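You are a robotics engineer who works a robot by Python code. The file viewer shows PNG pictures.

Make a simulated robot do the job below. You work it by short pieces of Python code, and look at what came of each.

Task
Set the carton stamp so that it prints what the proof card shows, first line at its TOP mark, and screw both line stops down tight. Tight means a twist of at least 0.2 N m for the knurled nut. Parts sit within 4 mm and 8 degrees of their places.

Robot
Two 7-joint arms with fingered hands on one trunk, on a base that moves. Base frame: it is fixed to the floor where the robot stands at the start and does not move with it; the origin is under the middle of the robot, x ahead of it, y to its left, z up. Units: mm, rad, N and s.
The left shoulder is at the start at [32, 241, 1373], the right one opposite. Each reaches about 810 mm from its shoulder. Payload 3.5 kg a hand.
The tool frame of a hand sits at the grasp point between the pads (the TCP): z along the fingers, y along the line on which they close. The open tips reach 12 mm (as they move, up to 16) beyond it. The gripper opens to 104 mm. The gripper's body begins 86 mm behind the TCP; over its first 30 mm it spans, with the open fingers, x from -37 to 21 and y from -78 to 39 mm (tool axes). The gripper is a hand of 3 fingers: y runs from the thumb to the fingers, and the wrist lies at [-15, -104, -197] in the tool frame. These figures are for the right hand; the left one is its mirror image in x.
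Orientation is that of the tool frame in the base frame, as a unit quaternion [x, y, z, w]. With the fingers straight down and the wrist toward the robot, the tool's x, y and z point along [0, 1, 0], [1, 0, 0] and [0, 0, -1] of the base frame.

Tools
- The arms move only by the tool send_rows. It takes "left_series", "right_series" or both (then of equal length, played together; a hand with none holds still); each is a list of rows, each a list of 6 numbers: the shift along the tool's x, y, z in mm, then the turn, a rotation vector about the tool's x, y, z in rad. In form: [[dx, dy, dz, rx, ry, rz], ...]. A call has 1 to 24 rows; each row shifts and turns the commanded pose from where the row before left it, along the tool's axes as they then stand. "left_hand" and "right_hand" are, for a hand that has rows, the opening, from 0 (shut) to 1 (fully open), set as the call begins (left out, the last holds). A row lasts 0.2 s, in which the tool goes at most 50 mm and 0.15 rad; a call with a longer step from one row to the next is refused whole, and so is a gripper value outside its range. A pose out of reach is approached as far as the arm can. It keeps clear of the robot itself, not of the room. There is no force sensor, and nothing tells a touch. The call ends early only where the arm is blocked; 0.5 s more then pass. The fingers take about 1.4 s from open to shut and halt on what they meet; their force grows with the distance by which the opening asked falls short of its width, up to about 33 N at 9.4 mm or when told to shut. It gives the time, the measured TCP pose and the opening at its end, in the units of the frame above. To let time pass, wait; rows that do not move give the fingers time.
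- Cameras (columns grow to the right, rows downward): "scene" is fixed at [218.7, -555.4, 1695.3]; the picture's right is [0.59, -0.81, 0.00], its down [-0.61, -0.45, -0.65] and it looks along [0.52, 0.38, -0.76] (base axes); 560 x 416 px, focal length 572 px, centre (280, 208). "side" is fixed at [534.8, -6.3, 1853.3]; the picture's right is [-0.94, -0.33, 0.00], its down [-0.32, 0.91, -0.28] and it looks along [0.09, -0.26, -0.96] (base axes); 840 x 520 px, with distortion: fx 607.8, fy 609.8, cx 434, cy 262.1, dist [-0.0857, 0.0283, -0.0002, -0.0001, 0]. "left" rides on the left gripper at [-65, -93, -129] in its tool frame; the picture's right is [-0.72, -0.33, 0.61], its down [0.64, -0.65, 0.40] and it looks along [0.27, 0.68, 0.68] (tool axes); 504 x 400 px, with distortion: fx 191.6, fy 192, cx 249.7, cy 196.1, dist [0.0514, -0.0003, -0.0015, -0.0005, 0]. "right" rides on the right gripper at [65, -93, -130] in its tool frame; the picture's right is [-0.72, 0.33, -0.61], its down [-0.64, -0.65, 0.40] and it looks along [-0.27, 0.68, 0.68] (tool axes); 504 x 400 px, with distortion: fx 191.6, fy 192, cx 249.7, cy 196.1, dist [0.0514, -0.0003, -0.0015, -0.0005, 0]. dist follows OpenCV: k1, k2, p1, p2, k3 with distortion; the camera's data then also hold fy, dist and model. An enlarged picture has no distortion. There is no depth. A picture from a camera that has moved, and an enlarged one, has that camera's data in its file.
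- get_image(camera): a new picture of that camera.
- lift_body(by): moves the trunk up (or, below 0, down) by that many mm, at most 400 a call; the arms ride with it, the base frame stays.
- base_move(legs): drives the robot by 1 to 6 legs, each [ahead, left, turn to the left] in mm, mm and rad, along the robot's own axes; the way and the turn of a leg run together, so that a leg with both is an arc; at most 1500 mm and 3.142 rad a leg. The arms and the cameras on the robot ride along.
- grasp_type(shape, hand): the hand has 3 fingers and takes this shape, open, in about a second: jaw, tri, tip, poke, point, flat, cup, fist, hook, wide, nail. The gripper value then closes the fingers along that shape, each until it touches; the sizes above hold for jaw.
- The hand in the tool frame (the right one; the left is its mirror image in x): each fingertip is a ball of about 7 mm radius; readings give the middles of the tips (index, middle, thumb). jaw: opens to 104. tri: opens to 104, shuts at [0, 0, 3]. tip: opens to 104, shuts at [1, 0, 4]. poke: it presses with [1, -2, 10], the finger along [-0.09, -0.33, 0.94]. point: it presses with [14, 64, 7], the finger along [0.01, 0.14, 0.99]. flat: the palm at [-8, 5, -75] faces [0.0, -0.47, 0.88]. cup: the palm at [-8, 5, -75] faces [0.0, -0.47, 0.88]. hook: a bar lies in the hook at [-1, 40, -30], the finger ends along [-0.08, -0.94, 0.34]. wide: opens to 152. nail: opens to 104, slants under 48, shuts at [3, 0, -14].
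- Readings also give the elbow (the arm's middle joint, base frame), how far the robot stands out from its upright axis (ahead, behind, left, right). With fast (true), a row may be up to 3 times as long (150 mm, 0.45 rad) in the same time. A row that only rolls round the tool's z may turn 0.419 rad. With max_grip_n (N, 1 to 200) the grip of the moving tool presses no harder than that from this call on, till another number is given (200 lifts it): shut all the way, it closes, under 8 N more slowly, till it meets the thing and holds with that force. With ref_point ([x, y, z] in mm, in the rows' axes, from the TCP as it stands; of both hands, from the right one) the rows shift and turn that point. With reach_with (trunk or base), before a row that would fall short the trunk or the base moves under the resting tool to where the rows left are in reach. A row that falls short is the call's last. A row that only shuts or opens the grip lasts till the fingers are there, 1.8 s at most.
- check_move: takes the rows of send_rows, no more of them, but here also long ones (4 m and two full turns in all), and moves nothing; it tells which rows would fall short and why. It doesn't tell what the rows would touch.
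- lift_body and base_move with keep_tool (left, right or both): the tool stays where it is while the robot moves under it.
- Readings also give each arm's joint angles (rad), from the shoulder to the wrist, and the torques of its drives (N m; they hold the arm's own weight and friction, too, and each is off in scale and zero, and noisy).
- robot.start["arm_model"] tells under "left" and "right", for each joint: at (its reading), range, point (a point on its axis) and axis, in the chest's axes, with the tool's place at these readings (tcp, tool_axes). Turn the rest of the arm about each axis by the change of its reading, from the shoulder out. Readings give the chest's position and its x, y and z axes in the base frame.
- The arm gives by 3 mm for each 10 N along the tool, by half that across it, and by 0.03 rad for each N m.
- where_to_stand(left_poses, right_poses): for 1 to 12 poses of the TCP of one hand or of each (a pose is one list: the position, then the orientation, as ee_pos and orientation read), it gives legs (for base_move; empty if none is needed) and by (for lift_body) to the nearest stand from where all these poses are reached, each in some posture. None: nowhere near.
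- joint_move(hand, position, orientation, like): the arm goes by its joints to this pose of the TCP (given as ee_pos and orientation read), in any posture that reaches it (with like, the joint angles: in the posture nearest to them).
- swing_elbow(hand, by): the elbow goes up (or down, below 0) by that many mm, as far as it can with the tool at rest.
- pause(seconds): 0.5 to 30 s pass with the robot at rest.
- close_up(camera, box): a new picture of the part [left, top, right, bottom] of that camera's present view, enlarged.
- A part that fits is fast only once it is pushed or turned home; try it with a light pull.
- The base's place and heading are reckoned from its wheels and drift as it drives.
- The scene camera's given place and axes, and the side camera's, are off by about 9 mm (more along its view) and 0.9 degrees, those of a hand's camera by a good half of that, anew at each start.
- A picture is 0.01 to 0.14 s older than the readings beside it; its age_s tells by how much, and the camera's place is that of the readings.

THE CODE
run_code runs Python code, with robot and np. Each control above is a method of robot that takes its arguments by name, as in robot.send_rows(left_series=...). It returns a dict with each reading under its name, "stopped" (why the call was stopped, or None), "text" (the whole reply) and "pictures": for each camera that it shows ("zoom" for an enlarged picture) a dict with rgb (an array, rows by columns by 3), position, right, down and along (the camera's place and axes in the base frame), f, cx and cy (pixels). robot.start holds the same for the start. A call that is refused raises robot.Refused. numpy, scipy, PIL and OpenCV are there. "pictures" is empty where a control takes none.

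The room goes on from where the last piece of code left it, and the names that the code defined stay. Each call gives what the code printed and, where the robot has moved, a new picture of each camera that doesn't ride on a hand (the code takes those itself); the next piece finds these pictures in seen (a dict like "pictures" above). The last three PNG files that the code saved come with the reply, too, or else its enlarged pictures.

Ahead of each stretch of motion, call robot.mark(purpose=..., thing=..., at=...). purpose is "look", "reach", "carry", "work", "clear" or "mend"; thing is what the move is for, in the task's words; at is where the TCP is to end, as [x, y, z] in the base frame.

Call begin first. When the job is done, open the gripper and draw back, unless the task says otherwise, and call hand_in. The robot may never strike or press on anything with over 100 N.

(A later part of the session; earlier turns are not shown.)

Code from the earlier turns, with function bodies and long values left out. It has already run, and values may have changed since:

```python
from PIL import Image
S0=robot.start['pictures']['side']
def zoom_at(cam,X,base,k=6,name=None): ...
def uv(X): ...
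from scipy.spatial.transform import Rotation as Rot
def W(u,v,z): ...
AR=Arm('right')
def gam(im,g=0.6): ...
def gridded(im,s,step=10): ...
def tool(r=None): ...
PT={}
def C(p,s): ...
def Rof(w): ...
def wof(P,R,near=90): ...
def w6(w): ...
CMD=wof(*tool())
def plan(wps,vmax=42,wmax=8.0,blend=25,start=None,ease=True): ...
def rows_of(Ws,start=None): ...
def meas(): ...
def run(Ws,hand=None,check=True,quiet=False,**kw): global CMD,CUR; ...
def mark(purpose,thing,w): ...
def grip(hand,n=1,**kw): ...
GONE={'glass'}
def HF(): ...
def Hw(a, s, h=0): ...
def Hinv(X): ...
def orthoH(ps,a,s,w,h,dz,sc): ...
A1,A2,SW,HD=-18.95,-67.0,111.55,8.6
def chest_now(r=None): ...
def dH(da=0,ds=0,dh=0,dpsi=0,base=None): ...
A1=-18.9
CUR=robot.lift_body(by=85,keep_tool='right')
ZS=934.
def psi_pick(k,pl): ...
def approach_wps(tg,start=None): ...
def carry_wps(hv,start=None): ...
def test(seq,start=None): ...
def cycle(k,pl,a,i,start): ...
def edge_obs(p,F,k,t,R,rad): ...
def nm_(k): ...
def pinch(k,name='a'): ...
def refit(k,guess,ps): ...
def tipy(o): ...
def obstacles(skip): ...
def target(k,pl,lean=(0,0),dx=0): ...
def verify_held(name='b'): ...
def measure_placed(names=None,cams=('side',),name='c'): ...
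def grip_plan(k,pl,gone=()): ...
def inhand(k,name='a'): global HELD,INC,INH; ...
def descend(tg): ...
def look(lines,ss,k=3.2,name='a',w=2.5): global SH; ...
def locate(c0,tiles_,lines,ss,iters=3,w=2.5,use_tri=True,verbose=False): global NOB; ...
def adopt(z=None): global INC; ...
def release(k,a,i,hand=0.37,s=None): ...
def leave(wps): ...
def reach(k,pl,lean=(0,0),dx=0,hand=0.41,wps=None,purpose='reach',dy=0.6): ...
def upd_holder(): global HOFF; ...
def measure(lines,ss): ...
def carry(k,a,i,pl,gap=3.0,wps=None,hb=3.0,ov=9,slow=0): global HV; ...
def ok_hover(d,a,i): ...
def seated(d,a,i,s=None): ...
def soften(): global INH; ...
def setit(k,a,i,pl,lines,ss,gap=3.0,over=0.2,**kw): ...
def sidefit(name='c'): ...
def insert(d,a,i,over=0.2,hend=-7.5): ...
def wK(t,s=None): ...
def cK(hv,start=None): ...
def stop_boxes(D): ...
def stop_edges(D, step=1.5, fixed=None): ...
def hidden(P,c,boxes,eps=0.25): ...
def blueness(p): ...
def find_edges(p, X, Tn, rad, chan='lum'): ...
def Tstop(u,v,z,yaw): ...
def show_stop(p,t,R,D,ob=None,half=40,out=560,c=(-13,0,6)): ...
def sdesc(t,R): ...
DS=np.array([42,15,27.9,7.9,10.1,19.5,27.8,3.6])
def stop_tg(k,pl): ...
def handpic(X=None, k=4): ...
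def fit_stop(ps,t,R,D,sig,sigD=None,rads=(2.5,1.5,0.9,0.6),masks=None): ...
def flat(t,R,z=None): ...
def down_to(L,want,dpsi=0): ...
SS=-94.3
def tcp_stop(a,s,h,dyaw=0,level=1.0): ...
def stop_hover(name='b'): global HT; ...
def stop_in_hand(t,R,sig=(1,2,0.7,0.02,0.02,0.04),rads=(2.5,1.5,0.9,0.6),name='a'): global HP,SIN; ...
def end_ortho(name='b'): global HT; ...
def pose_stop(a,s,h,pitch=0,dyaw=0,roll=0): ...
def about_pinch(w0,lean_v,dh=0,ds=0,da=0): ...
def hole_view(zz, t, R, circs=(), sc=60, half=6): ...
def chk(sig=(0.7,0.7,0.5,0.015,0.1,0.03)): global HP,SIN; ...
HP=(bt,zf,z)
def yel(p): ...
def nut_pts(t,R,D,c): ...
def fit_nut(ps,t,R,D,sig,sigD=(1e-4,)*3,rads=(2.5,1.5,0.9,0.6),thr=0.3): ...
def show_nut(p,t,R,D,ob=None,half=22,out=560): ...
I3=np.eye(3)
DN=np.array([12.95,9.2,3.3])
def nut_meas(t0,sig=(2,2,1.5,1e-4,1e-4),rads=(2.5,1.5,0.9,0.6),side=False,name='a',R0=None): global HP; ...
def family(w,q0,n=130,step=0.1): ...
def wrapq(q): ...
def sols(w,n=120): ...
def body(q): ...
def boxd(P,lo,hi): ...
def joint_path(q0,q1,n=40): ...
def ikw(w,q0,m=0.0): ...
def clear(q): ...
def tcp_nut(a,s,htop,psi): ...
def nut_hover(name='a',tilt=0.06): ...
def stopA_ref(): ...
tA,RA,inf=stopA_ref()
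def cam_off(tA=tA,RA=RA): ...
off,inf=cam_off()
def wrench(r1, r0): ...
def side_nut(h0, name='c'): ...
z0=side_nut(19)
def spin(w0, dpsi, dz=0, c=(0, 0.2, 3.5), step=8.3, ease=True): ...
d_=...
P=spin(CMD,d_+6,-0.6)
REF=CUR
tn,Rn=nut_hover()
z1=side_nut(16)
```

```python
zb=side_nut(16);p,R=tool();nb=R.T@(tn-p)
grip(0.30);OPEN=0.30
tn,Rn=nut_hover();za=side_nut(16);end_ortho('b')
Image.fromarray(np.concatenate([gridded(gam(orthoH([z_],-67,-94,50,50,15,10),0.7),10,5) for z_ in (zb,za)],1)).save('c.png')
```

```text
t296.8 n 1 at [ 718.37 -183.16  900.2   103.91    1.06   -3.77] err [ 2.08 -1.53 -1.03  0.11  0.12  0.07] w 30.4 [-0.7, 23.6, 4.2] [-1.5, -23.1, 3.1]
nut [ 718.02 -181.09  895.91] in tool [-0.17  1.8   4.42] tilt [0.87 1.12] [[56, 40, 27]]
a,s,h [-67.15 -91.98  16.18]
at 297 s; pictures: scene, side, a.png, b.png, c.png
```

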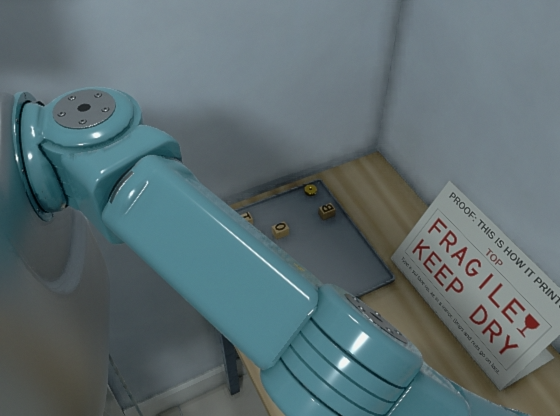

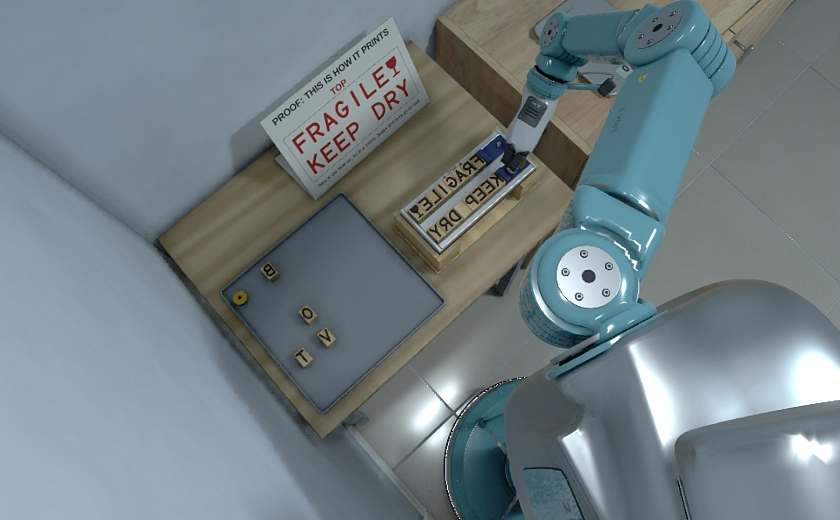

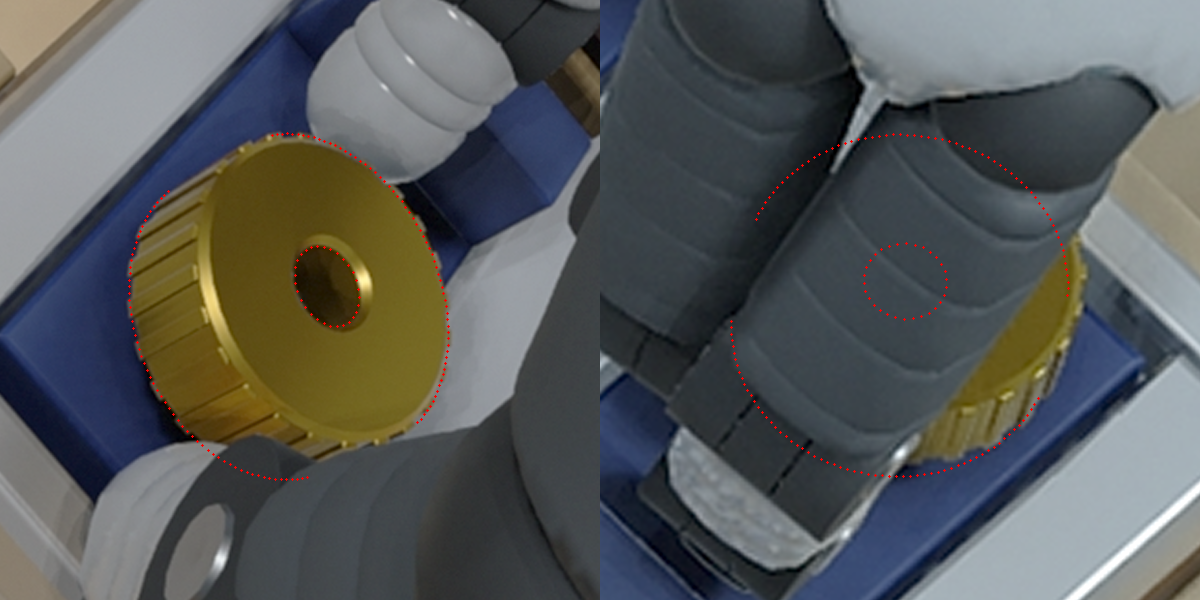

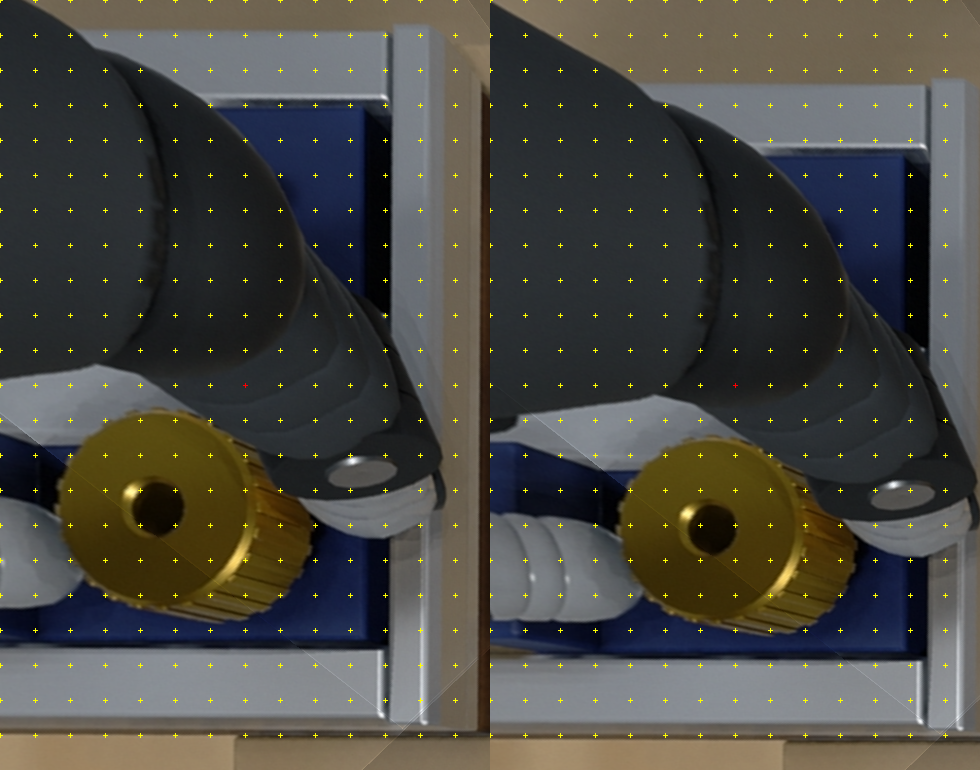

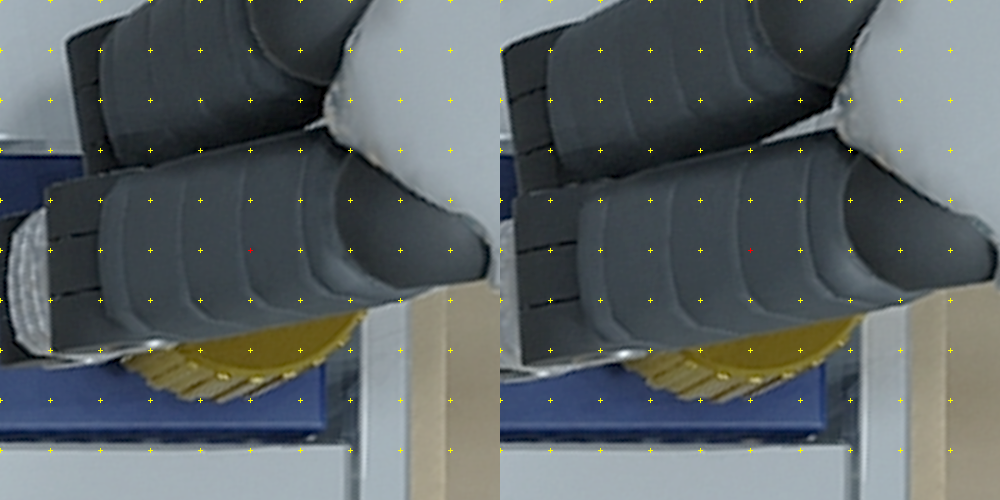

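```python
c=uv(PT['nut1']);tg=w6((c[0],c[1],816.3,32));t=tg-np.array([1.8,-0.4,-0.7,0.1,0.1,0.2]);pre=t+[0,0,24,0,0,0]
rise=np.array([CMD+[0,0,9,0,0,0],CMD+[0,0,24,0,0,0]]);u2=rise[-1].copy();u2[2]=ZS+4;u2[4:]=0
for mpsi in (100,90,70):
    m=w6((805,85,ZS,mpsi));top=t+[-2,-10,52,6,0,0]
    P=plan([u2,m,top,pre],blend=20,start=rise[-1]);print(mpsi,len(P),robot.check_move(right_series=rows_of(np.vstack([rise,P])[:24]))['text'][:220])
q0=np.array(CUR['right_joint angles']);pc,Rc=chest_now()
for w in np.vstack([rise,P]):
    q0,ok=ikw(w,q0);print(w.round(),q0.round(2),ok,uv(pc+Rc@AR.fk(q0)[2][3]).round())
```

```text
100 17 right hand would fall short: row 17, 18, 19 (row 17: joint 1, 5 at its end (1 is at the shoulder); short by 20.0 mm and 0.087 rad; another posture of the arm reaches the last pose; with reach_with the robot looks for a p
90 16 right hand would fall short: row 16, 17, 18 (row 16: joint 1, 5 at its end (1 is at the shoulder); short by 20.0 mm and 0.07 rad; another posture of the arm reaches the last pose; with reach_with the robot looks for a pl
70 16 right hand would fall short: row 16, 17, 18 (row 16: joint 1, 5 at its end (1 is at the shoulder); short by 23.0 mm and 0.052 rad; another posture of the arm reaches the last pose; with reach_with the robot looks for a p
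[ 716. -182.  910.  104.    1.   -4.] [ 1.56  2.57 -2.53  1.29  2.74 -1.15 -2.5 ] True [ 589. -225. 1311.]
[ 716. -182.  925.  104.    1.   -4.] [ 1.5   2.57 -2.51  1.33  2.78 -1.15 -2.51] True [ 589. -224. 1327.]
[ 719. -175.  937.  103.    0.   -0.] [ 1.39  2.56 -2.47  1.47  2.8  -1.03 -2.47] True [ 591. -222. 1353.]
[ 731. -137.  937.   98.    0.    0.] [ 1.35  2.54 -2.43  1.59  2.83 -0.89 -2.36] True [ 598. -218. 1361.]
[ 744. -100.  937.   93.    0.    0.] [ 1.33  2.52 -2.4   1.7   2.86 -0.75 -2.25] True [ 607. -213. 1365.]
[756. -62. 936.  89.   0.   0.] [ 1.33  2.49 -2.36  1.78  2.86 -0.61 -2.12] True [ 616. -209. 1364.]
[769. -25. 936.  84.   0.   0.] [ 1.33  2.44 -2.32  1.86  2.86 -0.47 -1.99] True [ 629. -202. 1362.]
[781.  13. 935.  79.   0.   0.] [ 1.32  2.37 -2.29  1.92  2.86 -0.32 -1.86] True [ 647. -191. 1360.]
[794.  51. 935.  74.   0.   0.] [ 1.3   2.28 -2.25  1.97  2.86 -0.18 -1.72] True [ 669. -176. 1358.]
[806.  88. 932.  70.  -0.  -0.] [ 1.27  2.18 -2.2   2.    2.86 -0.03 -1.56] True [ 694. -154. 1356.]
[817. 125. 923.  65.  -0.  -0.] [ 1.22  2.04 -2.16  1.99  2.86  0.12 -1.41] True [ 721. -124. 1349.]
[827. 162. 913.  60.  -0.  -0.] [ 1.08  1.89 -2.04  1.97  2.86  0.26 -1.22] True [ 748.  -84. 1344.]
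[838. 199. 903.  55.  -0.  -0.] [ 0.51  1.76 -1.52  1.92  2.86  0.39 -1.  ] True [ 770.  -32. 1344.]
[848. 235. 893.  50.  -0.  -0.] [-0.65  1.82 -0.45  1.85  2.86  0.49 -0.7 ] True [ 783.   38. 1348.]
[859. 272. 883.  45.  -0.  -0.] [-1.09  2.08 -0.18  1.76  2.86  0.55 -0.31] True [ 775.  126. 1352.]
[869. 309. 873.  40.  -0.  -0.] [-1.15  2.25 -0.19  1.68  2.86  0.5  -0.05] False [ 760.  171. 1357.]
[875. 328. 853.  35.  -0.  -0.] [-1.15  2.32 -0.24  1.67  2.86  0.48  0.11] False [ 752.  189. 1363.]
[875. 333. 841.  32.  -0.  -0.] [-1.15  2.41 -0.33  1.71  2.86  0.55  0.27] False [ 739.  211. 1371.]
at 297 s; pictures: scene, side
```

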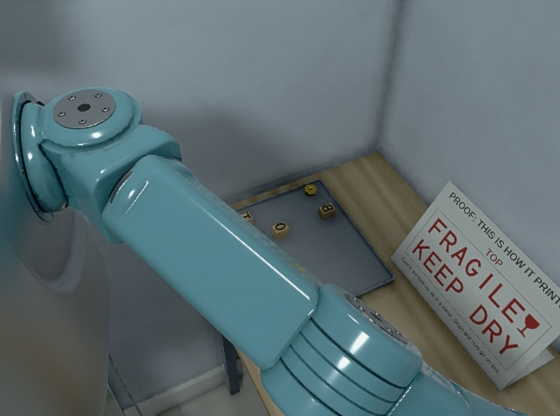

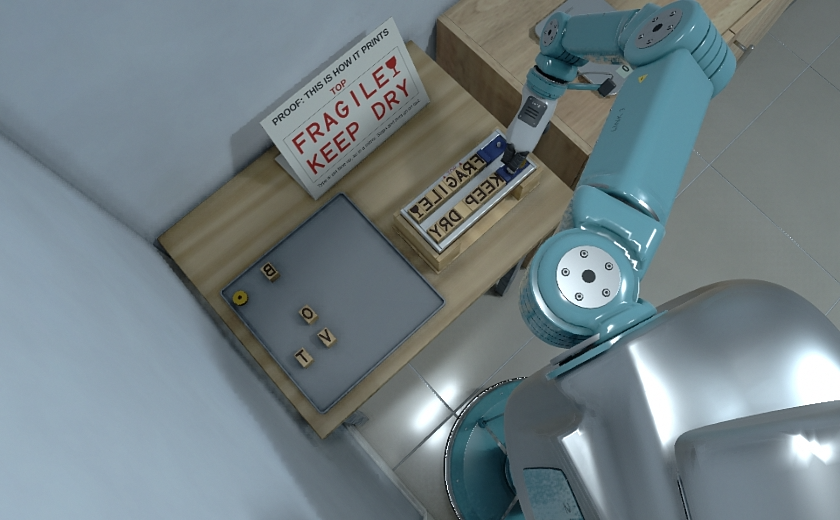

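```python
q=np.array(CUR['right_joint angles'])
S=[s for s in sols(w6((877,332,816,32)),150) if s[0][5]<0]
for s in sorted(S,key=lambda s:s[1][1])[::max(1,len(S)//14)]:print(s[0].round(2),s[1].round(),round(s[2],2))
END={}
for w in ((850,290,900,35),(830,240,930,40),(800,200,950,45),(780,150,980,40),(780,150,980,70)):
    END[w]=[s for s in sols(w6(w),70) if s[0][5]<-0.2 and s[0][1]<1.5 and s[2]>0.2 and s[1][1]<150 and abs(s[0][2])<1.9]
res=[]
for st in ((718,-183,950,104),(718,-170,1000,110),(730,-100,960,104),(760,0,960,100),(780,80,960,100),(740,0,1000,120)):
    q0=q.copy();okk=True
    for w in np.vstack([np.linspace(CMD,CMD+[0,0,30,0,0,0],2),np.linspace(CMD+[0,0,30,0,0,0],w6(st),8)]):q0,ok=ikw(w,q0);okk&=ok
    print(st,q0.round(2),okk)
    for e_,S in END.items():
        for q1,el,mg in S:
            cl,dev,sink,T=joint_path(q0,q1,16);res.append((round(cl),round(dev),round(sink),st,e_,q1.round(2),round(float(mg),2),round(float(np.abs(q1-q0).max()),2),el.round()))
for r in sorted(res,key=lambda r:-min(r[0],50)+2*max(0,r[1]-180)+2*max(0,r[2]-35)-r[6]*10)[:16]:print(r)
```

```text
[ 0.07  0.96 -0.39  1.38  0.33 -0.8   1.19] [ 723.   24. 1137.] 1.13
[ 0.18  1.06 -0.62  1.38  0.36 -0.76  1.35] [ 739.   33. 1161.] 1.13
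[ 0.05  0.45  0.31  1.38  0.15 -0.94  0.48] [ 623.   47. 1050.] 0.85
[ 0.52  1.18 -1.17  1.38  0.37 -0.69  1.64] [ 760.   57. 1199.] 1.13
[ 0.95  1.2  -1.78  1.38  0.36 -0.62  1.9 ] [ 770.   86. 1228.] 0.79
[ 1.22  1.15 -2.18  1.38  0.33 -0.58  2.1 ] [ 772.  110. 1246.] 0.39
[ 1.34  1.11 -2.37  1.38  0.31 -0.56  2.23] [ 771.  125. 1255.] 0.2
[ 1.42  1.07 -2.51  1.38  0.28 -0.54  2.34] [ 769.  138. 1262.] 0.06
[ 1.43  1.05 -2.54  1.38  0.27 -0.54  2.37] [ 768.  141. 1263.] 0.03
[ 1.43  1.05 -2.55  1.38  0.27 -0.54  2.37] [ 768.  142. 1264.] 0.02
[ 1.43  1.05 -2.55  1.38  0.27 -0.54  2.37] [ 768.  142. 1264.] 0.02
[ 0.46 -0.03  1.08  1.38 -0.15 -0.94 -0.36] [ 531.  181. 1045.] 0.37
[ 0.64 -0.1   1.35  1.38 -0.23 -0.9  -0.62] [ 525.  226. 1069.] 0.3
[ 0.96 -0.1   1.8   1.38 -0.34 -0.8  -1.07] [ 541.  286. 1126.] 0.3
[ 1.13 -0.04  2.05  1.38 -0.37 -0.73 -1.34] [ 564.  306. 1164.] 0.36
[ 1.43  0.22  2.54  1.38 -0.33 -0.58 -1.99] [ 635.  308. 1238.] 0.03
[ 1.35  0.13  2.39  1.38 -0.36 -0.62 -1.78] [ 612.  314. 1218.] 0.17
(718, -183, 950, 104) [ 1.35  2.57 -2.46  1.47  2.82 -1.06 -2.49] True
(718, -170, 1000, 110) [ 1.15  2.57 -2.35  1.59  2.86 -1.09 -2.54] False
(730, -100, 960, 104) [ 1.25  2.52 -2.33  1.74  2.81 -0.84 -2.32] True
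(760, 0, 960, 100) [ 1.18  2.35 -2.19  1.9   2.86 -0.59 -2.09] True
(780, 80, 960, 100) [ 1.1   2.17 -2.03  1.94  2.86 -0.44 -1.91] True
(740, 0, 1000, 120) [ 1.03  2.37 -2.02  1.95  2.75 -0.79 -2.19] True
(47, 43, 5, (740, 0, 1000, 120), (850, 290, 900, 35), array([-0.4 ,  1.29, -0.09,  1.84,  0.42, -0.88,  1.4 ]), 0.68, 3.59, array([ 758.,  -29., 1228.]))
(43, 130, 8, (718, -170, 1000, 110), (850, 290, 900, 35), array([-0.4 ,  1.29, -0.09,  1.84,  0.42, -0.88,  1.4 ]), 0.68, 3.94, array([ 758.,  -29., 1228.]))
(43, 53, 9, (780, 80, 960, 100), (850, 290, 900, 35), array([-0.4 ,  1.29, -0.09,  1.84,  0.42, -0.88,  1.4 ]), 0.68, 3.31, array([ 758.,  -29., 1228.]))
(41, 96, 8, (730, -100, 960, 104), (850, 290, 900, 35), array([-0.41,  1.12,  0.06,  1.84,  0.42, -0.95,  1.2 ]), 0.68, 3.52, array([ 736.,  -44., 1190.]))
(41, 110, 6, (730, -100, 960, 104), (850, 290, 900, 35), array([-0.4 ,  1.29, -0.09,  1.84,  0.42, -0.88,  1.4 ]), 0.68, 3.73, array([ 758.,  -29., 1228.]))
(41, 36, 7, (760, 0, 960, 100), (850, 290, 900, 35), array([-0.4 ,  1.29, -0.09,  1.84,  0.42, -0.88,  1.4 ]), 0.68, 3.5, array([ 758.,  -29., 1228.]))
(51, 183, 33, (740, 0, 1000, 120), (800, 200, 950, 45), array([-0.92,  0.78,  0.68,  2.21,  0.56, -0.97,  0.73]), 0.23, 2.92, array([ 658., -150., 1187.]))
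(38, 50, 6, (740, 0, 1000, 120), (850, 290, 900, 35), array([-0.41,  1.12,  0.06,  1.84,  0.42, -0.95,  1.2 ]), 0.68, 3.39, array([ 736.,  -44., 1190.]))
(37, 113, 13, (718, -170, 1000, 110), (850, 290, 900, 35), array([-0.41,  1.12,  0.06,  1.84,  0.42, -0.95,  1.2 ]), 0.68, 3.74, array([ 736.,  -44., 1190.]))
(34, 61, 8, (760, 0, 960, 100), (850, 290, 900, 35), array([-0.41,  1.12,  0.06,  1.84,  0.42, -0.95,  1.2 ]), 0.68, 3.29, array([ 736.,  -44., 1190.]))
(31, 153, 11, (718, -183, 950, 104), (850, 290, 900, 35), array([-0.41,  1.12,  0.06,  1.84,  0.42, -0.95,  1.2 ]), 0.68, 3.69, array([ 736.,  -44., 1190.]))
(31, 169, 7, (718, -183, 950, 104), (850, 290, 900, 35), array([-0.4 ,  1.29, -0.09,  1.84,  0.42, -0.88,  1.4 ]), 0.68, 3.9, array([ 758.,  -29., 1228.]))
(28, 98, 12, (718, -170, 1000, 110), (850, 290, 900, 35), array([-0.36,  0.92,  0.19,  1.84,  0.4 , -1.04,  0.96]), 0.68, 3.5, array([ 705.,  -50., 1144.]))
(28, 87, 8, (780, 80, 960, 100), (850, 290, 900, 35), array([-0.41,  1.12,  0.06,  1.84,  0.42, -0.95,  1.2 ]), 0.68, 3.11, array([ 736.,  -44., 1190.]))
(23, 139, 10, (718, -183, 950, 104), (850, 290, 900, 35), array([-0.36,  0.92,  0.19,  1.84,  0.4 , -1.04,  0.96]), 0.68, 3.46, array([ 705.,  -50., 1144.]))
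(15, 81, 4, (730, -100, 960, 104), (850, 290, 900, 35), array([-0.36,  0.92,  0.19,  1.84,  0.4 , -1.04,  0.96]), 0.68, 3.28, array([ 705.,  -50., 1144.]))
at 297 s; pictures: none, as the robot has not moved
```

```python
res=[]
ENDS=[(850,290,900,35),(850,260,920,38),(840,230,930,40),(860,260,900,45),(860,200,930,45)]
for st in ((730,-100,965,104),(745,-50,970,104),(760,0,965,100)):
    q0=q.copy()
    for w in np.vstack([np.linspace(CMD,CMD+[0,0,30,0,0,0],2),np.linspace(CMD+[0,0,30,0,0,0],w6(st),8)]):q0,ok=ikw(w,q0)
    for e_ in ENDS:
        qs,ok=ikw(w6(e_),np.array([-0.4,1.29,-0.09,1.84,0.42,-0.88,1.4]))
        F=[(qs,None)]+family(w6(e_),qs,10,0.12)+family(w6(e_),qs,10,-0.12)
        for q1,el in F:
            mg=np.minimum(q1-AR.rng[:,0],AR.rng[:,1]-q1).min()
            if mg<0.25 or q1[1]>1.45:continue
            cl,dev,sink,T=joint_path(q0,q1,16);res.append((round(cl),round(dev),round(sink),st,e_,q1.round(2),round(float(mg),2),round(float(np.abs(q1-q0).max()),2)))
for r in sorted(res,key=lambda r:-min(r[0],70)+0.3*max(0,r[1]-60)+2*max(0,r[2]-30)-r[6]*10)[:12]:print(r)
```

```text
(46, 37, 5, (760, 0, 965, 100), (850, 290, 900, 35), array([-0.37,  1.34, -0.16,  1.84,  0.42, -0.86,  1.47]), 0.68, 3.56)
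(46, 40, 4, (760, 0, 965, 100), (850, 290, 900, 35), array([-0.33,  1.39, -0.24,  1.84,  0.41, -0.84,  1.53]), 0.68, 3.62)
(51, 79, 3, (745, -50, 970, 104), (850, 290, 900, 35), array([-0.27,  1.42, -0.33,  1.84,  0.41, -0.82,  1.58]), 0.68, 3.79)
(45, 34, 7, (760, 0, 965, 100), (850, 290, 900, 35), array([-0.4 ,  1.29, -0.09,  1.84,  0.42, -0.88,  1.4 ]), 0.68, 3.49)
(50, 77, 4, (745, -50, 970, 104), (850, 290, 900, 35), array([-0.33,  1.39, -0.24,  1.84,  0.41, -0.84,  1.53]), 0.68, 3.74)
(51, 81, 2, (745, -50, 970, 104), (850, 290, 900, 35), array([-0.2 ,  1.44, -0.41,  1.84,  0.4 , -0.81,  1.61]), 0.68, 3.82)
(48, 73, 5, (745, -50, 970, 104), (850, 290, 900, 35), array([-0.37,  1.34, -0.16,  1.84,  0.42, -0.86,  1.47]), 0.68, 3.69)
(45, 63, 7, (745, -50, 970, 104), (850, 290, 900, 35), array([-0.41,  1.23, -0.03,  1.84,  0.43, -0.91,  1.33]), 0.68, 3.54)
(44, 58, 7, (745, -50, 970, 104), (850, 290, 900, 35), array([-0.41,  1.16,  0.03,  1.84,  0.43, -0.94,  1.25]), 0.68, 3.46)
(44, 42, 3, (760, 0, 965, 100), (850, 290, 900, 35), array([-0.27,  1.42, -0.33,  1.84,  0.41, -0.82,  1.58]), 0.68, 3.67)
(44, 42, 7, (760, 0, 965, 100), (850, 290, 900, 35), array([-0.41,  1.23, -0.03,  1.84,  0.43, -0.91,  1.33]), 0.68, 3.42)
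(46, 68, 6, (745, -50, 970, 104), (850, 290, 900, 35), array([-0.4 ,  1.29, -0.09,  1.84,  0.42, -0.88,  1.4 ]), 0.68, 3.62)
at 297 s; pictures: none, as the robot has not moved
```

```python
def jmove(w,like,need=30):
    global CUR,CMD,pc,Rc
    pc,Rc=chest_now();w=w6(w);q0=np.array(CUR['right_joint angles']);q1,ok=ikw(w,np.array(like));cl,dev,sink,T=joint_path(q0,q1,40);print('path',q0,q1.round(2),ok,round(cl),round(dev),round(sink))
    if not ok or cl<need or dev>185 or sink>35:raise RuntimeError('path not safe')
    CUR=robot.joint_move(hand='right',position=[float(x) for x in W(*w[:3])],orientation=[float(x) for x in Rot.from_matrix(Rof(w)).as_quat()],like=[float(x) for x in q1])
    CMD=w.copy();print(CUR['stopped'],'t',CUR['clock'],meas(),CUR['right_joint angles'],uv(CUR['right_elbow']).round())
    if CUR['stopped']:CMD=meas();print(CUR['text']);raise RuntimeError('stopped')
mark('reach','knurled nut',tg)
P=plan([u2+[0,0,8,0,0,0],(745,-50,970,104)],blend=25,start=rise[-1]);run(np.vstack([rise,P]))
jmove((850,290,900,35),(-0.37,1.34,-0.16,1.84,0.42,-0.86,1.47))
```

```text
t298.7 n 7 at [747.71 -49.96 969.3  103.92   0.19  -0.17] err [ 2.71  0.04 -0.7  -0.08  0.19 -0.17] w 31.4 [-0.7, 23.6, 4.2] [0.0, -23.7, 2.8]
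path [ 1.24  2.47 -2.22  1.83  2.74 -0.77 -2.14] [-0.37  1.34 -0.16  1.84  0.42 -0.86  1.47] True 50 89 3
None t 302.9 [850.06 288.62 899.2   34.83   0.11  -0.03] [-0.377, 1.34, -0.157, 1.834, 0.417, -0.857, 1.475] [ 764.  -23. 1241.]
at 303 s; pictures: scene, side
```

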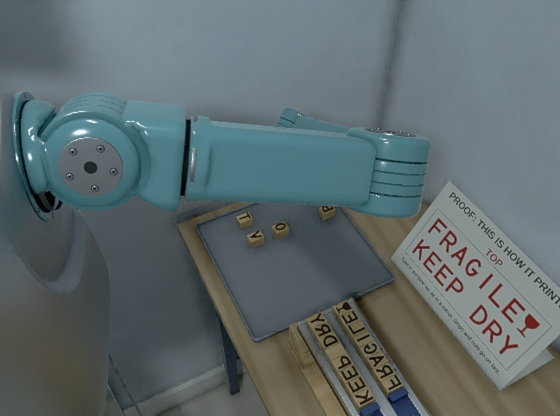

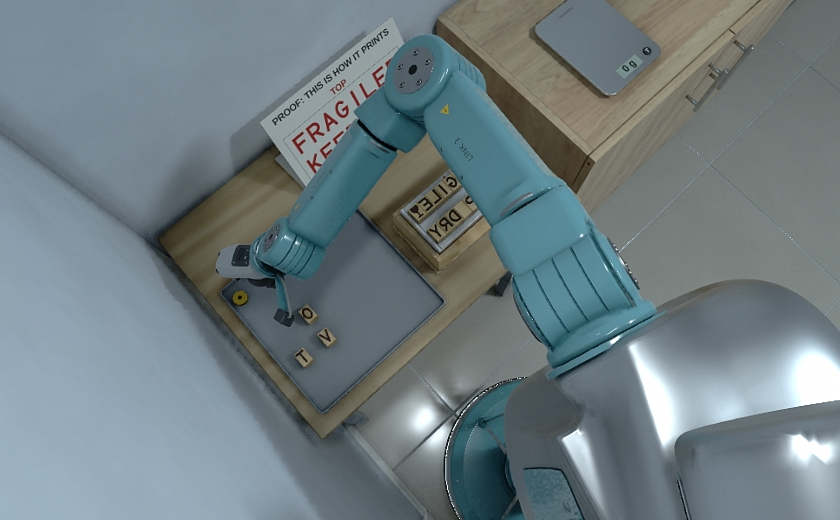

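```python
t=tg-np.array([0.2,-0.6,-0.7,-0.1,0.1,0]);pre=t+[0,0,24,0,0,0]
P=plan([t+[0,0,42,0,0,0],pre],blend=14,vmax=30);print(P.round());run(P);print(CUR['right_joint angles'])
tn,Rn=nut_meas(PT['nut1']-[0,0,0.8],sig=(2,2,1.0,1e-4,1e-4),rads=(3.5,2.5,1.5,0.9,0.6),side=True)
```

```text
[[855. 298. 892.  34.  -0.   0.]
 [864. 313. 878.  33.  -0.   0.]
 [874. 328. 864.  32.  -0.   0.]
 [877. 333. 849.  32.  -0.   0.]
 [877. 333. 841.  32.  -0.   0.]]
t304.4 n 5 at [877.24 332.15 840.4   32.16  -0.03  -0.11] err [ 0.18 -0.94 -0.6   0.06  0.07 -0.11] w 31.4 [-0.7, 23.6, 4.2] [0.0, -23.7, 2.8]
[0.047, 1.021, -0.363, 1.471, 0.374, -0.848, 1.197]
nut [878.88 332.82 811.26] in tool [-0.34  1.7  29.14] tilt [-0.  0.] [[52, 42, 29]]
side [880.61 333.34 811.26] [[0, 31, 0]]
at 304 s; pictures: scene, side, a.png
```

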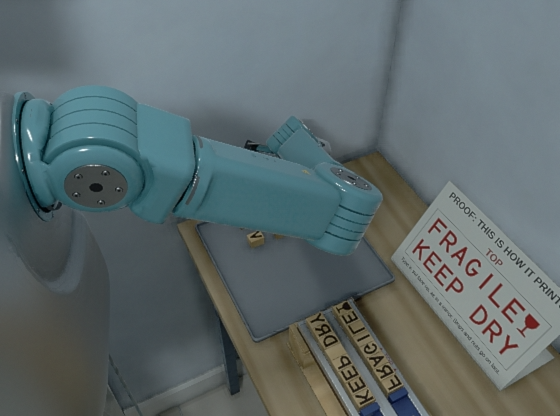

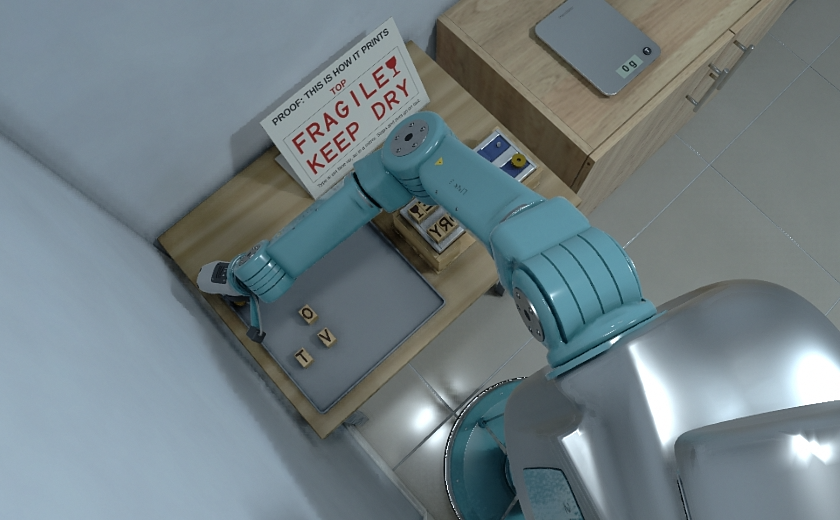

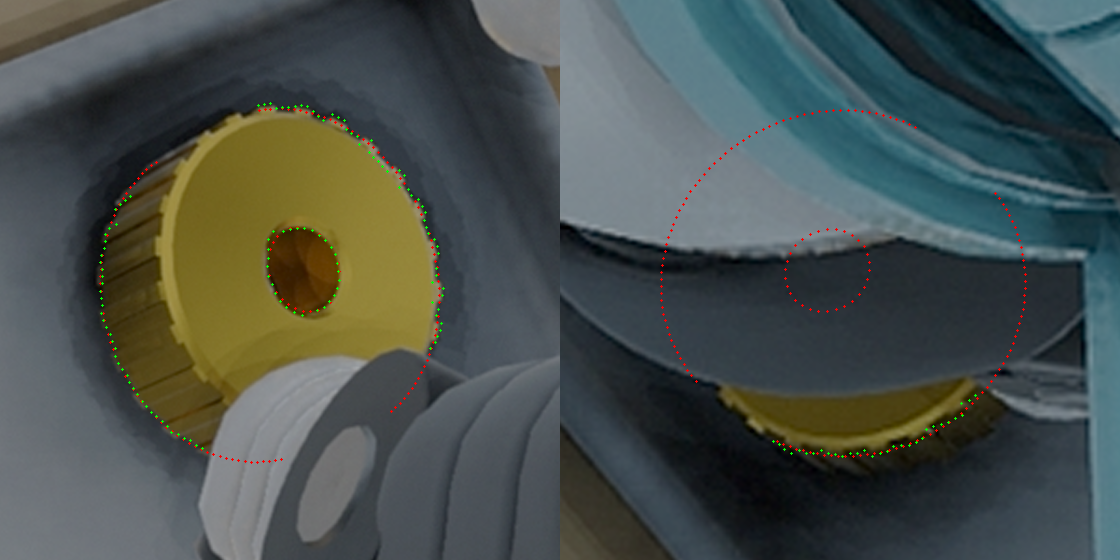

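```python
p,R=tool();L=R.T@(tn-p);down_to(L,(0.3,0.7,4.9))
tn,Rn=nut_meas(tn,sig=(2,2,0.8,1e-4,1e-4))
p,R=tool();L=R.T@(tn-p)
if abs(L[0])>2.2 or abs(L[1]-0.5)>2.5 or not 2.5<L[2]<6.5:raise RuntimeError('off')
grip(0.0,max_grip_n=12);GONE.add('nut1')
tn,Rn=nut_meas(tn,sig=(2,2,0.5,0.03,0.03))
zs=C(zoom_at('side',W(*Hw(-43,-90,5)),C(S0,'side'),6),'side');ZS2=zs
Image.fromarray(np.concatenate([gridded(orthoH([zs],-45,-90,70,110,h,7),7,5) for h in (9.9,16.2)],1)).save('b.png')
t2,R2,_,obs,inf=fit_nut([zs],W(*Hw(-67.5,SS,16.2)),I3,DN+[0.2,-1,0],(2,2,0.01,1e-4,1e-4));print('nut on stud',Hinv(uv(t2)),inf)
```

```text
move [  1.2    0.04 -24.24]
t305.7 n 4 at [878.25 333.46 816.7   32.16  -0.03  -0.11] err [-0.02  0.34 -0.06  0.06  0.07 -0.11] w 31.4 [-0.7, 23.6, 4.2] [0.0, -23.7, 2.8]
nut [877.76 333.99 811.5 ] in tool [ 0.7  -0.14  5.21] tilt [-0.  0.] [[54, 34, 30]]
t307.0 n 1 at [877.89 333.28 816.8   32.16  -0.06  -0.22] err [-0.37  0.16  0.04  0.06  0.04 -0.22] w 21.2 [0.8, 15.1, 3.8] [-0.3, -19.5, 2.8]
nut [876.88 334.86 811.48] in tool [ 1.86 -0.03  5.32] tilt [1.2  1.05] [[49, 30, 30]]
nut on stud [-67.68 -93.56  16.2 ] [[60, 0, 30]]
at 307 s; pictures: scene, side, a.png, b.png
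```

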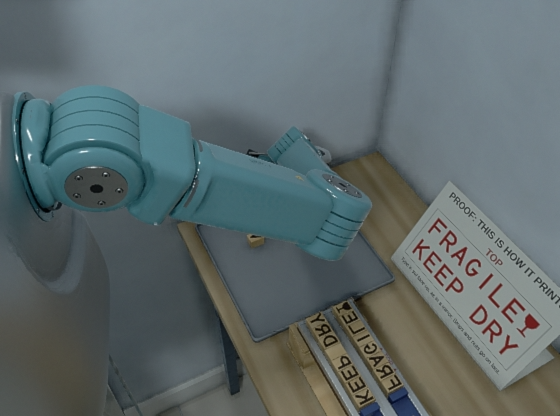

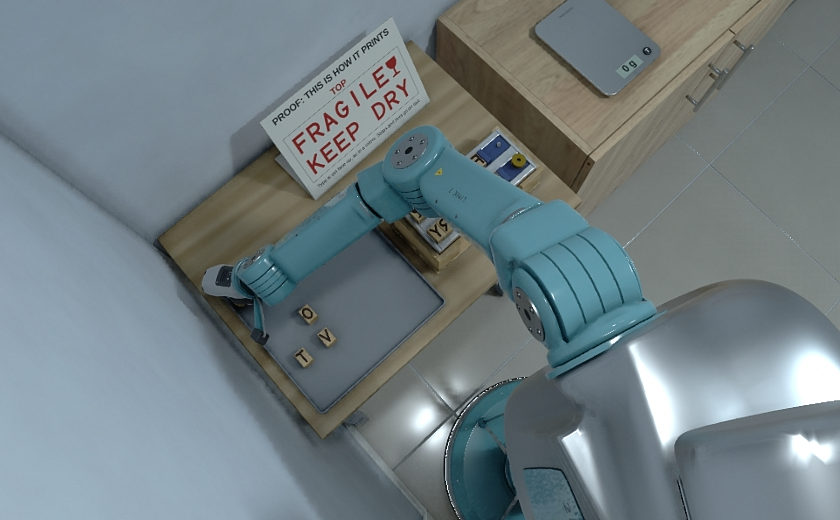

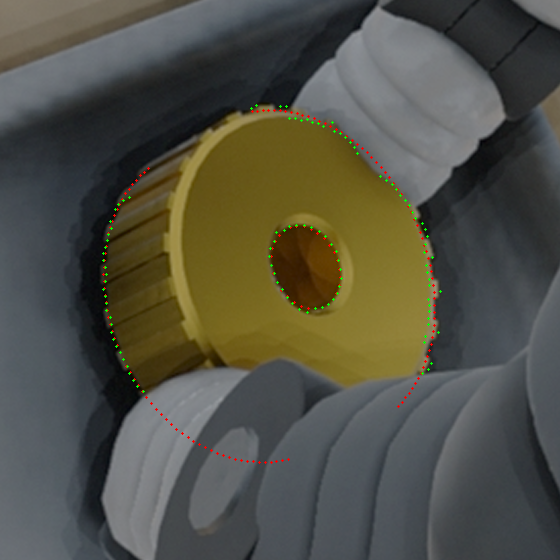

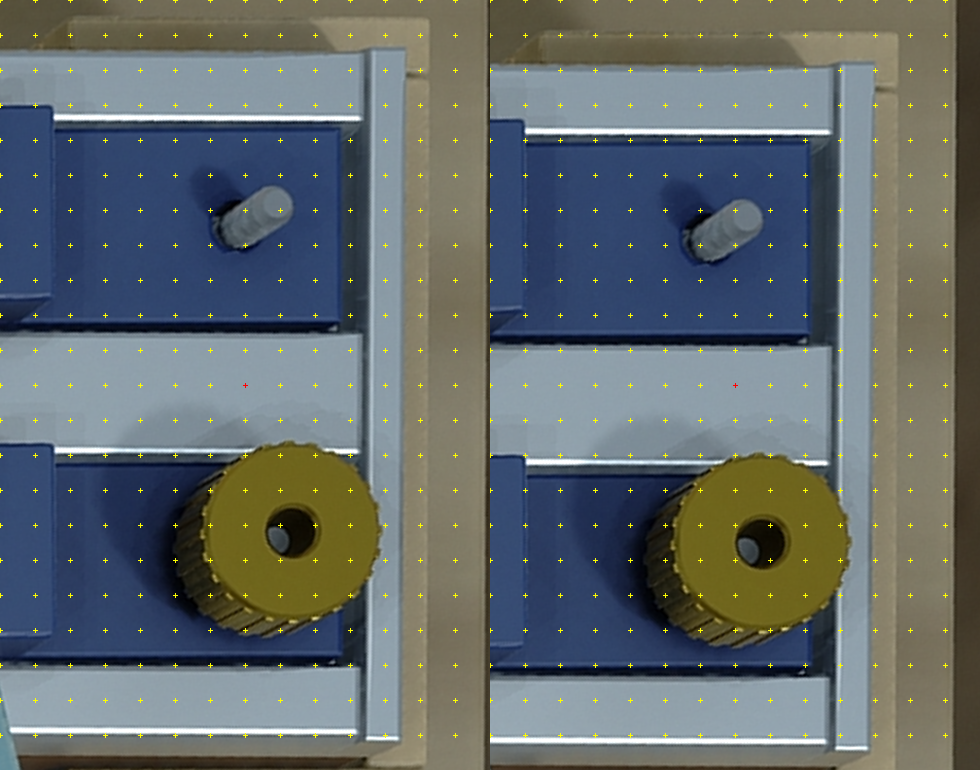

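```python
p,R=tool();NIN=(R.T@(tn-p),R.T@Rn);q=np.array(CUR['right_joint angles']);pc,Rc=chest_now()
END={}
for w in ((766,-183,950,180),(745,-160,975,180),(745,-160,975,150),(766,-183,950,150),(740,-120,980,120),(720,-100,1000,180)):
    qs,ok=ikw(w6(w),np.array([-0.44,1.5,-1.6,1.4,0.5,1.1,-0.6]))
    F=[(qs,None)]+family(w6(w),qs,16,0.15)+family(w6(w),qs,16,-0.15)
    END[w]=[f[0] for f in F if np.minimum(f[0]-AR.rng[:,0],AR.rng[:,1]-f[0]).min()>0.25];print(w,qs.round(2),len(END[w]))
res=[]
for st in ((850,290,900,35),(820,220,930,50),(790,150,950,60),(760,120,960,80),(770,60,970,90),(750,0,980,110),(740,120,960,50)):
    q0=q.copy();okk=True
    for w in np.linspace(CMD+[0,0,30,0,0,0],w6(st),10):q0,ok=ikw(w,q0);okk&=ok
    print(st,q0.round(2),okk)
    for e_,S in END.items():
        for q1 in S[::2]:
            cl,dev,sink,T=joint_path(q0,q1,14);mg=np.minimum(q1-AR.rng[:,0],AR.rng[:,1]-q1).min();res.append((round(cl),round(dev),round(sink),st,e_,q1.round(2),round(float(mg),2),round(float(np.abs(q1-q0).max()),2)))
for r in sorted(res,key=lambda r:-min(r[0],50)+2*max(0,r[1]-170)+2*max(0,r[2]-30)-r[6]*20)[:16]:print(r)
```

```text
(766, -183, 950, 180) [-0.44  1.79 -1.64  1.39  0.33  1.08 -0.72] 15
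(745, -160, 975, 180) [-0.45  1.93 -1.62  1.6   0.33  1.   -0.74] 21
(745, -160, 975, 150) [-0.56  1.81 -1.71  1.48  0.72  1.31 -0.6 ] 13
(766, -183, 950, 150) [-0.58  1.67 -1.7   1.25  0.73  1.38 -0.54] 9
(740, -120, 980, 120) [-0.59  1.83 -1.73  1.63  1.04  1.41 -0.38] 12
(720, -100, 1000, 180) [-0.43  2.12 -1.53  1.87  0.28  0.9  -0.63] 19
(850, 290, 900, 35) [-0.39  1.33 -0.14  1.84  0.42 -0.86  1.46] True
(820, 220, 930, 50) [-1.15  1.1   0.65  2.06  0.52 -0.69  1.  ] True
(790, 150, 950, 60) [-1.14  0.67  0.84  2.18  0.92 -0.72  0.2 ] True
(760, 120, 960, 80) [-1.15  0.54  0.94  2.17  1.38 -0.83 -0.53] True
(770, 60, 970, 90) [-1.15  0.44  1.09  2.03  1.67 -1.05 -1.  ] True
(750, 0, 980, 110) [-1.15  0.39  1.2   1.92  1.82 -1.38 -1.46] True
(740, 120, 960, 50) [-1.14  0.4   0.82  2.42  0.68 -0.86  0.37] True
(29, 140, 24, (820, 220, 930, 50), (745, -160, 975, 180), array([ 0.96,  2.21, -2.18,  1.6 , -0.75,  1.16,  0.05]), 0.36, 2.83)
(29, 160, 14, (820, 220, 930, 50), (720, -100, 1000, 180), array([ 0.72,  2.25, -1.96,  1.87, -0.7 ,  1.05,  0.19]), 0.32, 2.6)
(25, 27, 0, (850, 290, 900, 35), (720, -100, 1000, 180), array([ 0.53,  2.2 , -1.9 ,  1.87, -0.54,  0.97,  0.06]), 0.36, 1.83)
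(35, 153, 35, (820, 220, 930, 50), (720, -100, 1000, 180), array([ 0.53,  2.2 , -1.9 ,  1.87, -0.54,  0.97,  0.06]), 0.36, 2.55)
(19, 74, 0, (850, 290, 900, 35), (745, -160, 975, 180), array([ 0.96,  2.21, -2.18,  1.6 , -0.75,  1.16,  0.05]), 0.36, 2.05)
(17, 42, 0, (850, 290, 900, 35), (720, -100, 1000, 180), array([ 0.72,  2.25, -1.96,  1.87, -0.7 ,  1.05,  0.19]), 0.32, 1.91)
(15, 62, 2, (850, 290, 900, 35), (745, -160, 975, 180), array([ 0.78,  2.14, -2.16,  1.6 , -0.58,  1.08, -0.06]), 0.4, 2.03)
(6, 39, 13, (850, 290, 900, 35), (720, -100, 1000, 180), array([ 0.34,  2.17, -1.84,  1.87, -0.37,  0.92, -0.07]), 0.4, 1.78)
(6, 99, 0, (850, 290, 900, 35), (745, -160, 975, 180), array([ 1.14,  2.29, -2.18,  1.6 , -0.92,  1.27,  0.16]), 0.28, 2.13)
(4, 156, 6, (820, 220, 930, 50), (745, -160, 975, 180), array([ 1.14,  2.29, -2.18,  1.6 , -0.92,  1.27,  0.16]), 0.28, 2.83)
(4, 66, 0, (850, 290, 900, 35), (720, -100, 1000, 180), array([ 0.92,  2.3 , -1.99,  1.87, -0.85,  1.15,  0.31]), 0.27, 2.02)
(7, 174, 4, (820, 220, 930, 50), (720, -100, 1000, 180), array([ 0.92,  2.3 , -1.99,  1.87, -0.85,  1.15,  0.31]), 0.27, 2.64)
(-5, 58, 29, (850, 290, 900, 35), (720, -100, 1000, 180), array([ 0.15,  2.14, -1.77,  1.87, -0.21,  0.89, -0.21]), 0.42, 1.75)
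(-6, 61, 26, (850, 290, 900, 35), (745, -160, 975, 180), array([ 0.59,  2.07, -2.12,  1.6 , -0.4 ,  1.02, -0.19]), 0.44, 1.98)
(18, 151, 54, (820, 220, 930, 50), (720, -100, 1000, 180), array([ 0.34,  2.17, -1.84,  1.87, -0.37,  0.92, -0.07]), 0.4, 2.49)
(-8, 77, 42, (850, 290, 900, 35), (720, -100, 1000, 180), array([-0.04,  2.13, -1.69,  1.87, -0.05,  0.87, -0.36]), 0.44, 1.81)
at 307 s; pictures: none, as the robot has not moved
```

```python
END={}
for w in ((745,-160,975,180),(720,-100,1000,180),(730,-120,1000,150),(740,-140,1000,210),(700,-60,1020,180),(740,-100,1030,170)):
    qs,ok=ikw(w6(w),np.array([-0.44,1.8,-1.6,1.6,0.4,1.0,-0.7]))
    F=[(qs,None)]+family(w6(w),qs,6,0.15)+family(w6(w),qs,6,-0.15)
    END[w]=[f[0] for f in F if np.minimum(f[0]-AR.rng[:,0],AR.rng[:,1]-f[0]).min()>0.3 and f[0][0]<0.1]
res=[]
for st in ((850,290,930,35),(850,280,960,35),(860,280,990,35),(830,280,960,32),(860,250,960,40)):
    for like in ((-0.38,1.34,-0.16,1.84,0.42,-0.86,1.47),(-0.45,0.9,0.2,1.9,0.4,-1.0,0.95)):
        q0,ok=ikw(w6(st),np.array(like))
        for e_,S in END.items():
            for q1 in S[::2]:
                cl,dev,sink,T=joint_path(q0,q1,14);res.append((round(cl),round(dev),round(sink),st,round(float(q0[1]),1),e_,q1.round(2),round(float(np.abs(q1-q0).max()),2)))
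for r in sorted(res,key=lambda r:-min(r[0],50)+2*max(0,r[1]-170)+2*max(0,r[2]-30)+r[6][0]*10)[:20]:print(r)
```

```text
(28, 64, 30, (850, 290, 930, 35), 1.5, (700, -60, 1020, 180), array([ 0.07,  2.24, -1.63,  2.04, -0.22,  0.84, -0.12]), 1.77)
(17, 78, 43, (850, 290, 930, 35), 1.5, (700, -60, 1020, 180), array([-0.1 ,  2.24, -1.57,  2.04, -0.04,  0.82, -0.28]), 1.86)
(-9, 103, 33, (850, 290, 930, 35), 1.0, (700, -60, 1020, 180), array([ 0.07,  2.24, -1.63,  2.04, -0.22,  0.84, -0.12]), 1.94)
(28, 105, 59, (830, 280, 960, 32), 1.3, (700, -60, 1020, 180), array([ 0.07,  2.24, -1.63,  2.04, -0.22,  0.84, -0.12]), 2.03)
(5, 111, 50, (850, 290, 930, 35), 1.0, (700, -60, 1020, 180), array([-0.1 ,  2.24, -1.57,  2.04, -0.04,  0.82, -0.28]), 1.92)
(20, 113, 58, (850, 280, 960, 35), 1.2, (700, -60, 1020, 180), array([ 0.07,  2.24, -1.63,  2.04, -0.22,  0.84, -0.12]), 2.05)
(31, 156, 64, (860, 250, 960, 40), 1.2, (700, -60, 1020, 180), array([ 0.07,  2.24, -1.63,  2.04, -0.22,  0.84, -0.12]), 2.29)
(3, 93, 54, (850, 290, 930, 35), 1.5, (700, -60, 1020, 180), array([-0.28,  2.24, -1.51,  2.04,  0.13,  0.83, -0.44]), 2.02)
(-6, 68, 48, (850, 290, 930, 35), 1.5, (740, -140, 1000, 210), array([ 0.03,  2.14, -1.69,  1.89, -0.53,  0.76, -0.4 ]), 1.99)
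(9, 158, 58, (860, 250, 960, 40), 1.0, (700, -60, 1020, 180), array([ 0.07,  2.24, -1.63,  2.04, -0.22,  0.84, -0.12]), 2.21)
(-5, 90, 57, (850, 290, 930, 35), 1.5, (740, -100, 1030, 170), array([-0.05,  2.17, -1.74,  1.79,  0.09,  1.04, -0.34]), 1.93)
(6, 123, 64, (850, 290, 930, 35), 1.0, (700, -60, 1020, 180), array([-0.28,  2.24, -1.51,  2.04,  0.13,  0.83, -0.44]), 1.93)
(-7, 123, 56, (850, 280, 960, 35), 1.0, (700, -60, 1020, 180), array([ 0.07,  2.24, -1.63,  2.04, -0.22,  0.84, -0.12]), 2.03)
(20, 123, 73, (850, 280, 960, 35), 1.2, (700, -60, 1020, 180), array([-0.1 ,  2.24, -1.57,  2.04, -0.04,  0.82, -0.28]), 1.99)
(-8, 85, 59, (850, 290, 930, 35), 1.5, (720, -100, 1000, 180), array([-0.06,  2.12, -1.68,  1.87, -0.03,  0.87, -0.37]), 1.96)
(-8, 84, 60, (850, 290, 930, 35), 1.5, (740, -140, 1000, 210), array([-0.15,  2.13, -1.62,  1.89, -0.36,  0.72, -0.54]), 2.13)
(-8, 119, 59, (830, 280, 960, 32), 1.0, (700, -60, 1020, 180), array([ 0.07,  2.24, -1.63,  2.04, -0.22,  0.84, -0.12]), 2.08)
(22, 161, 75, (860, 250, 960, 40), 1.0, (700, -60, 1020, 180), array([-0.1 ,  2.24, -1.57,  2.04, -0.04,  0.82, -0.28]), 2.14)
(-8, 107, 63, (850, 290, 930, 35), 1.5, (700, -60, 1020, 180), array([-0.46,  2.25, -1.45,  2.04,  0.3 ,  0.85, -0.59]), 2.18)
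(14, 117, 73, (830, 280, 960, 32), 1.3, (700, -60, 1020, 180), array([-0.1 ,  2.24, -1.57,  2.04, -0.04,  0.82, -0.28]), 1.97)
at 307 s; pictures: none, as the robot has not moved
```

```python
mark('carry','knurled nut',tcp_nut(A1,SS,16,180))
P=plan([CMD+[0,0,10,0,0,0],CMD+[0,0,36,0,0,0],(840,285,925,35)],blend=14,vmax=34);P=np.vstack([CMD+[0,0,6,0,0,0],P]);run(P)
q0=np.array(CUR['right_joint angles']);pc,Rc=chest_now();print(q0)
END={}
for w in ((745,-160,975,180),(720,-100,1000,180),(740,-140,1000,210),(700,-60,1020,180),(700,-60,1000,210),(680,-60,1000,170),(700,0,1000,200),(720,-100,980,220),(690,-100,980,190)):
    qs,ok=ikw(w6(w),np.array([-0.1,2.0,-1.7,1.8,0.0,0.9,-0.4]))
    F=[(qs,None)]+family(w6(w),qs,10,0.15)+family(w6(w),qs,10,-0.15)
    END[w]=[f[0] for f in F if np.minimum(f[0]-AR.rng[:,0],AR.rng[:,1]-f[0]).min()>0.2 and f[0][5]>0.3]
res=[]
for e_,S in END.items():
    for q1 in S:
        cl,dev,sink,T=joint_path(q0,q1,16);res.append((round(cl),round(dev),round(sink),e_,q1.round(2),round(float(np.abs(q1-q0).max()),2)))
for r in sorted(res,key=lambda r:-min(r[0],50)+2*max(0,r[1]-150)+2*max(0,r[2]-25)+r[4][0]*5)[:16]:print(r)
p,R=tool();tn,Rn=nut_meas(p+R@NIN[0],sig=(1,1,0.5,0.05,0.05),R0=R@NIN[1]);NIN=(R.T@(tn-p),R.T@Rn)
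```

```text
t308.9 n 7 at [840.04 284.04 925.7   34.92   0.06  -0.25] err [ 0.04 -0.96  0.7  -0.08  0.06 -0.25] w 18.7 [-0.3, 15.6, 3.6] [1.5, -19.4, 3.3]
[-0.7   1.42  0.15  1.95  0.44 -0.89  1.55]
(37, 81, 25, (700, 0, 1000, 200), array([-0.29,  2.25, -1.17,  2.12, -0.3 ,  0.71, -0.08]), 1.63)
(36, 81, 20, (700, 0, 1000, 200), array([-0.21,  2.23, -1.2 ,  2.12, -0.39,  0.73, -0.  ]), 1.62)
(35, 62, 18, (700, -60, 1020, 180), array([ 0.24,  2.26, -1.69,  2.04, -0.37,  0.87,  0.03]), 1.83)
(34, 66, 25, (700, -60, 1020, 180), array([ 0.15,  2.25, -1.66,  2.04, -0.29,  0.85, -0.05]), 1.8)
(31, 83, 14, (700, 0, 1000, 200), array([-0.13,  2.21, -1.23,  2.12, -0.48,  0.76,  0.08]), 1.64)
(33, 58, 13, (680, -60, 1000, 170), array([ 0.45,  2.24, -1.86,  2.06, -0.41,  0.82,  0.17]), 2.01)
(31, 60, 10, (700, -60, 1020, 180), array([ 0.33,  2.26, -1.72,  2.04, -0.45,  0.9 ,  0.1 ]), 1.86)
(30, 61, 21, (680, -60, 1000, 170), array([ 0.37,  2.22, -1.83,  2.06, -0.33,  0.8 ,  0.1 ]), 1.97)
(28, 79, 11, (700, -60, 1000, 210), array([ 0.14,  2.2 , -1.51,  2.14, -0.82,  0.78,  0.08]), 1.67)
(29, 43, 17, (720, -100, 1000, 180), array([ 0.48,  2.2 , -1.88,  1.87, -0.49,  0.96,  0.03]), 2.03)
(26, 86, 8, (700, 0, 1000, 200), array([-0.04,  2.19, -1.27,  2.12, -0.56,  0.78,  0.15]), 1.67)
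(29, 41, 8, (720, -100, 1000, 180), array([ 0.57,  2.21, -1.91,  1.87, -0.57,  0.99,  0.1 ]), 2.06)
(34, 81, 30, (700, 0, 1000, 200), array([-0.37,  2.27, -1.14,  2.12, -0.21,  0.7 , -0.17]), 1.72)
(28, 57, 5, (680, -60, 1000, 170), array([ 0.54,  2.25, -1.89,  2.06, -0.49,  0.85,  0.25]), 2.04)
(25, 78, 18, (700, -60, 1000, 210), array([ 0.04,  2.2 , -1.47,  2.14, -0.75,  0.74,  0.02]), 1.62)
(29, 69, 8, (745, -160, 975, 180), array([ 0.85,  2.17, -2.17,  1.61, -0.65,  1.11, -0.01]), 2.32)
nut [839.24 285.95 919.92] in tool [2.   0.43 5.78] tilt [3.34 2.13] [[53, 31, 29]]
at 309 s; pictures: scene, side, a.png
```

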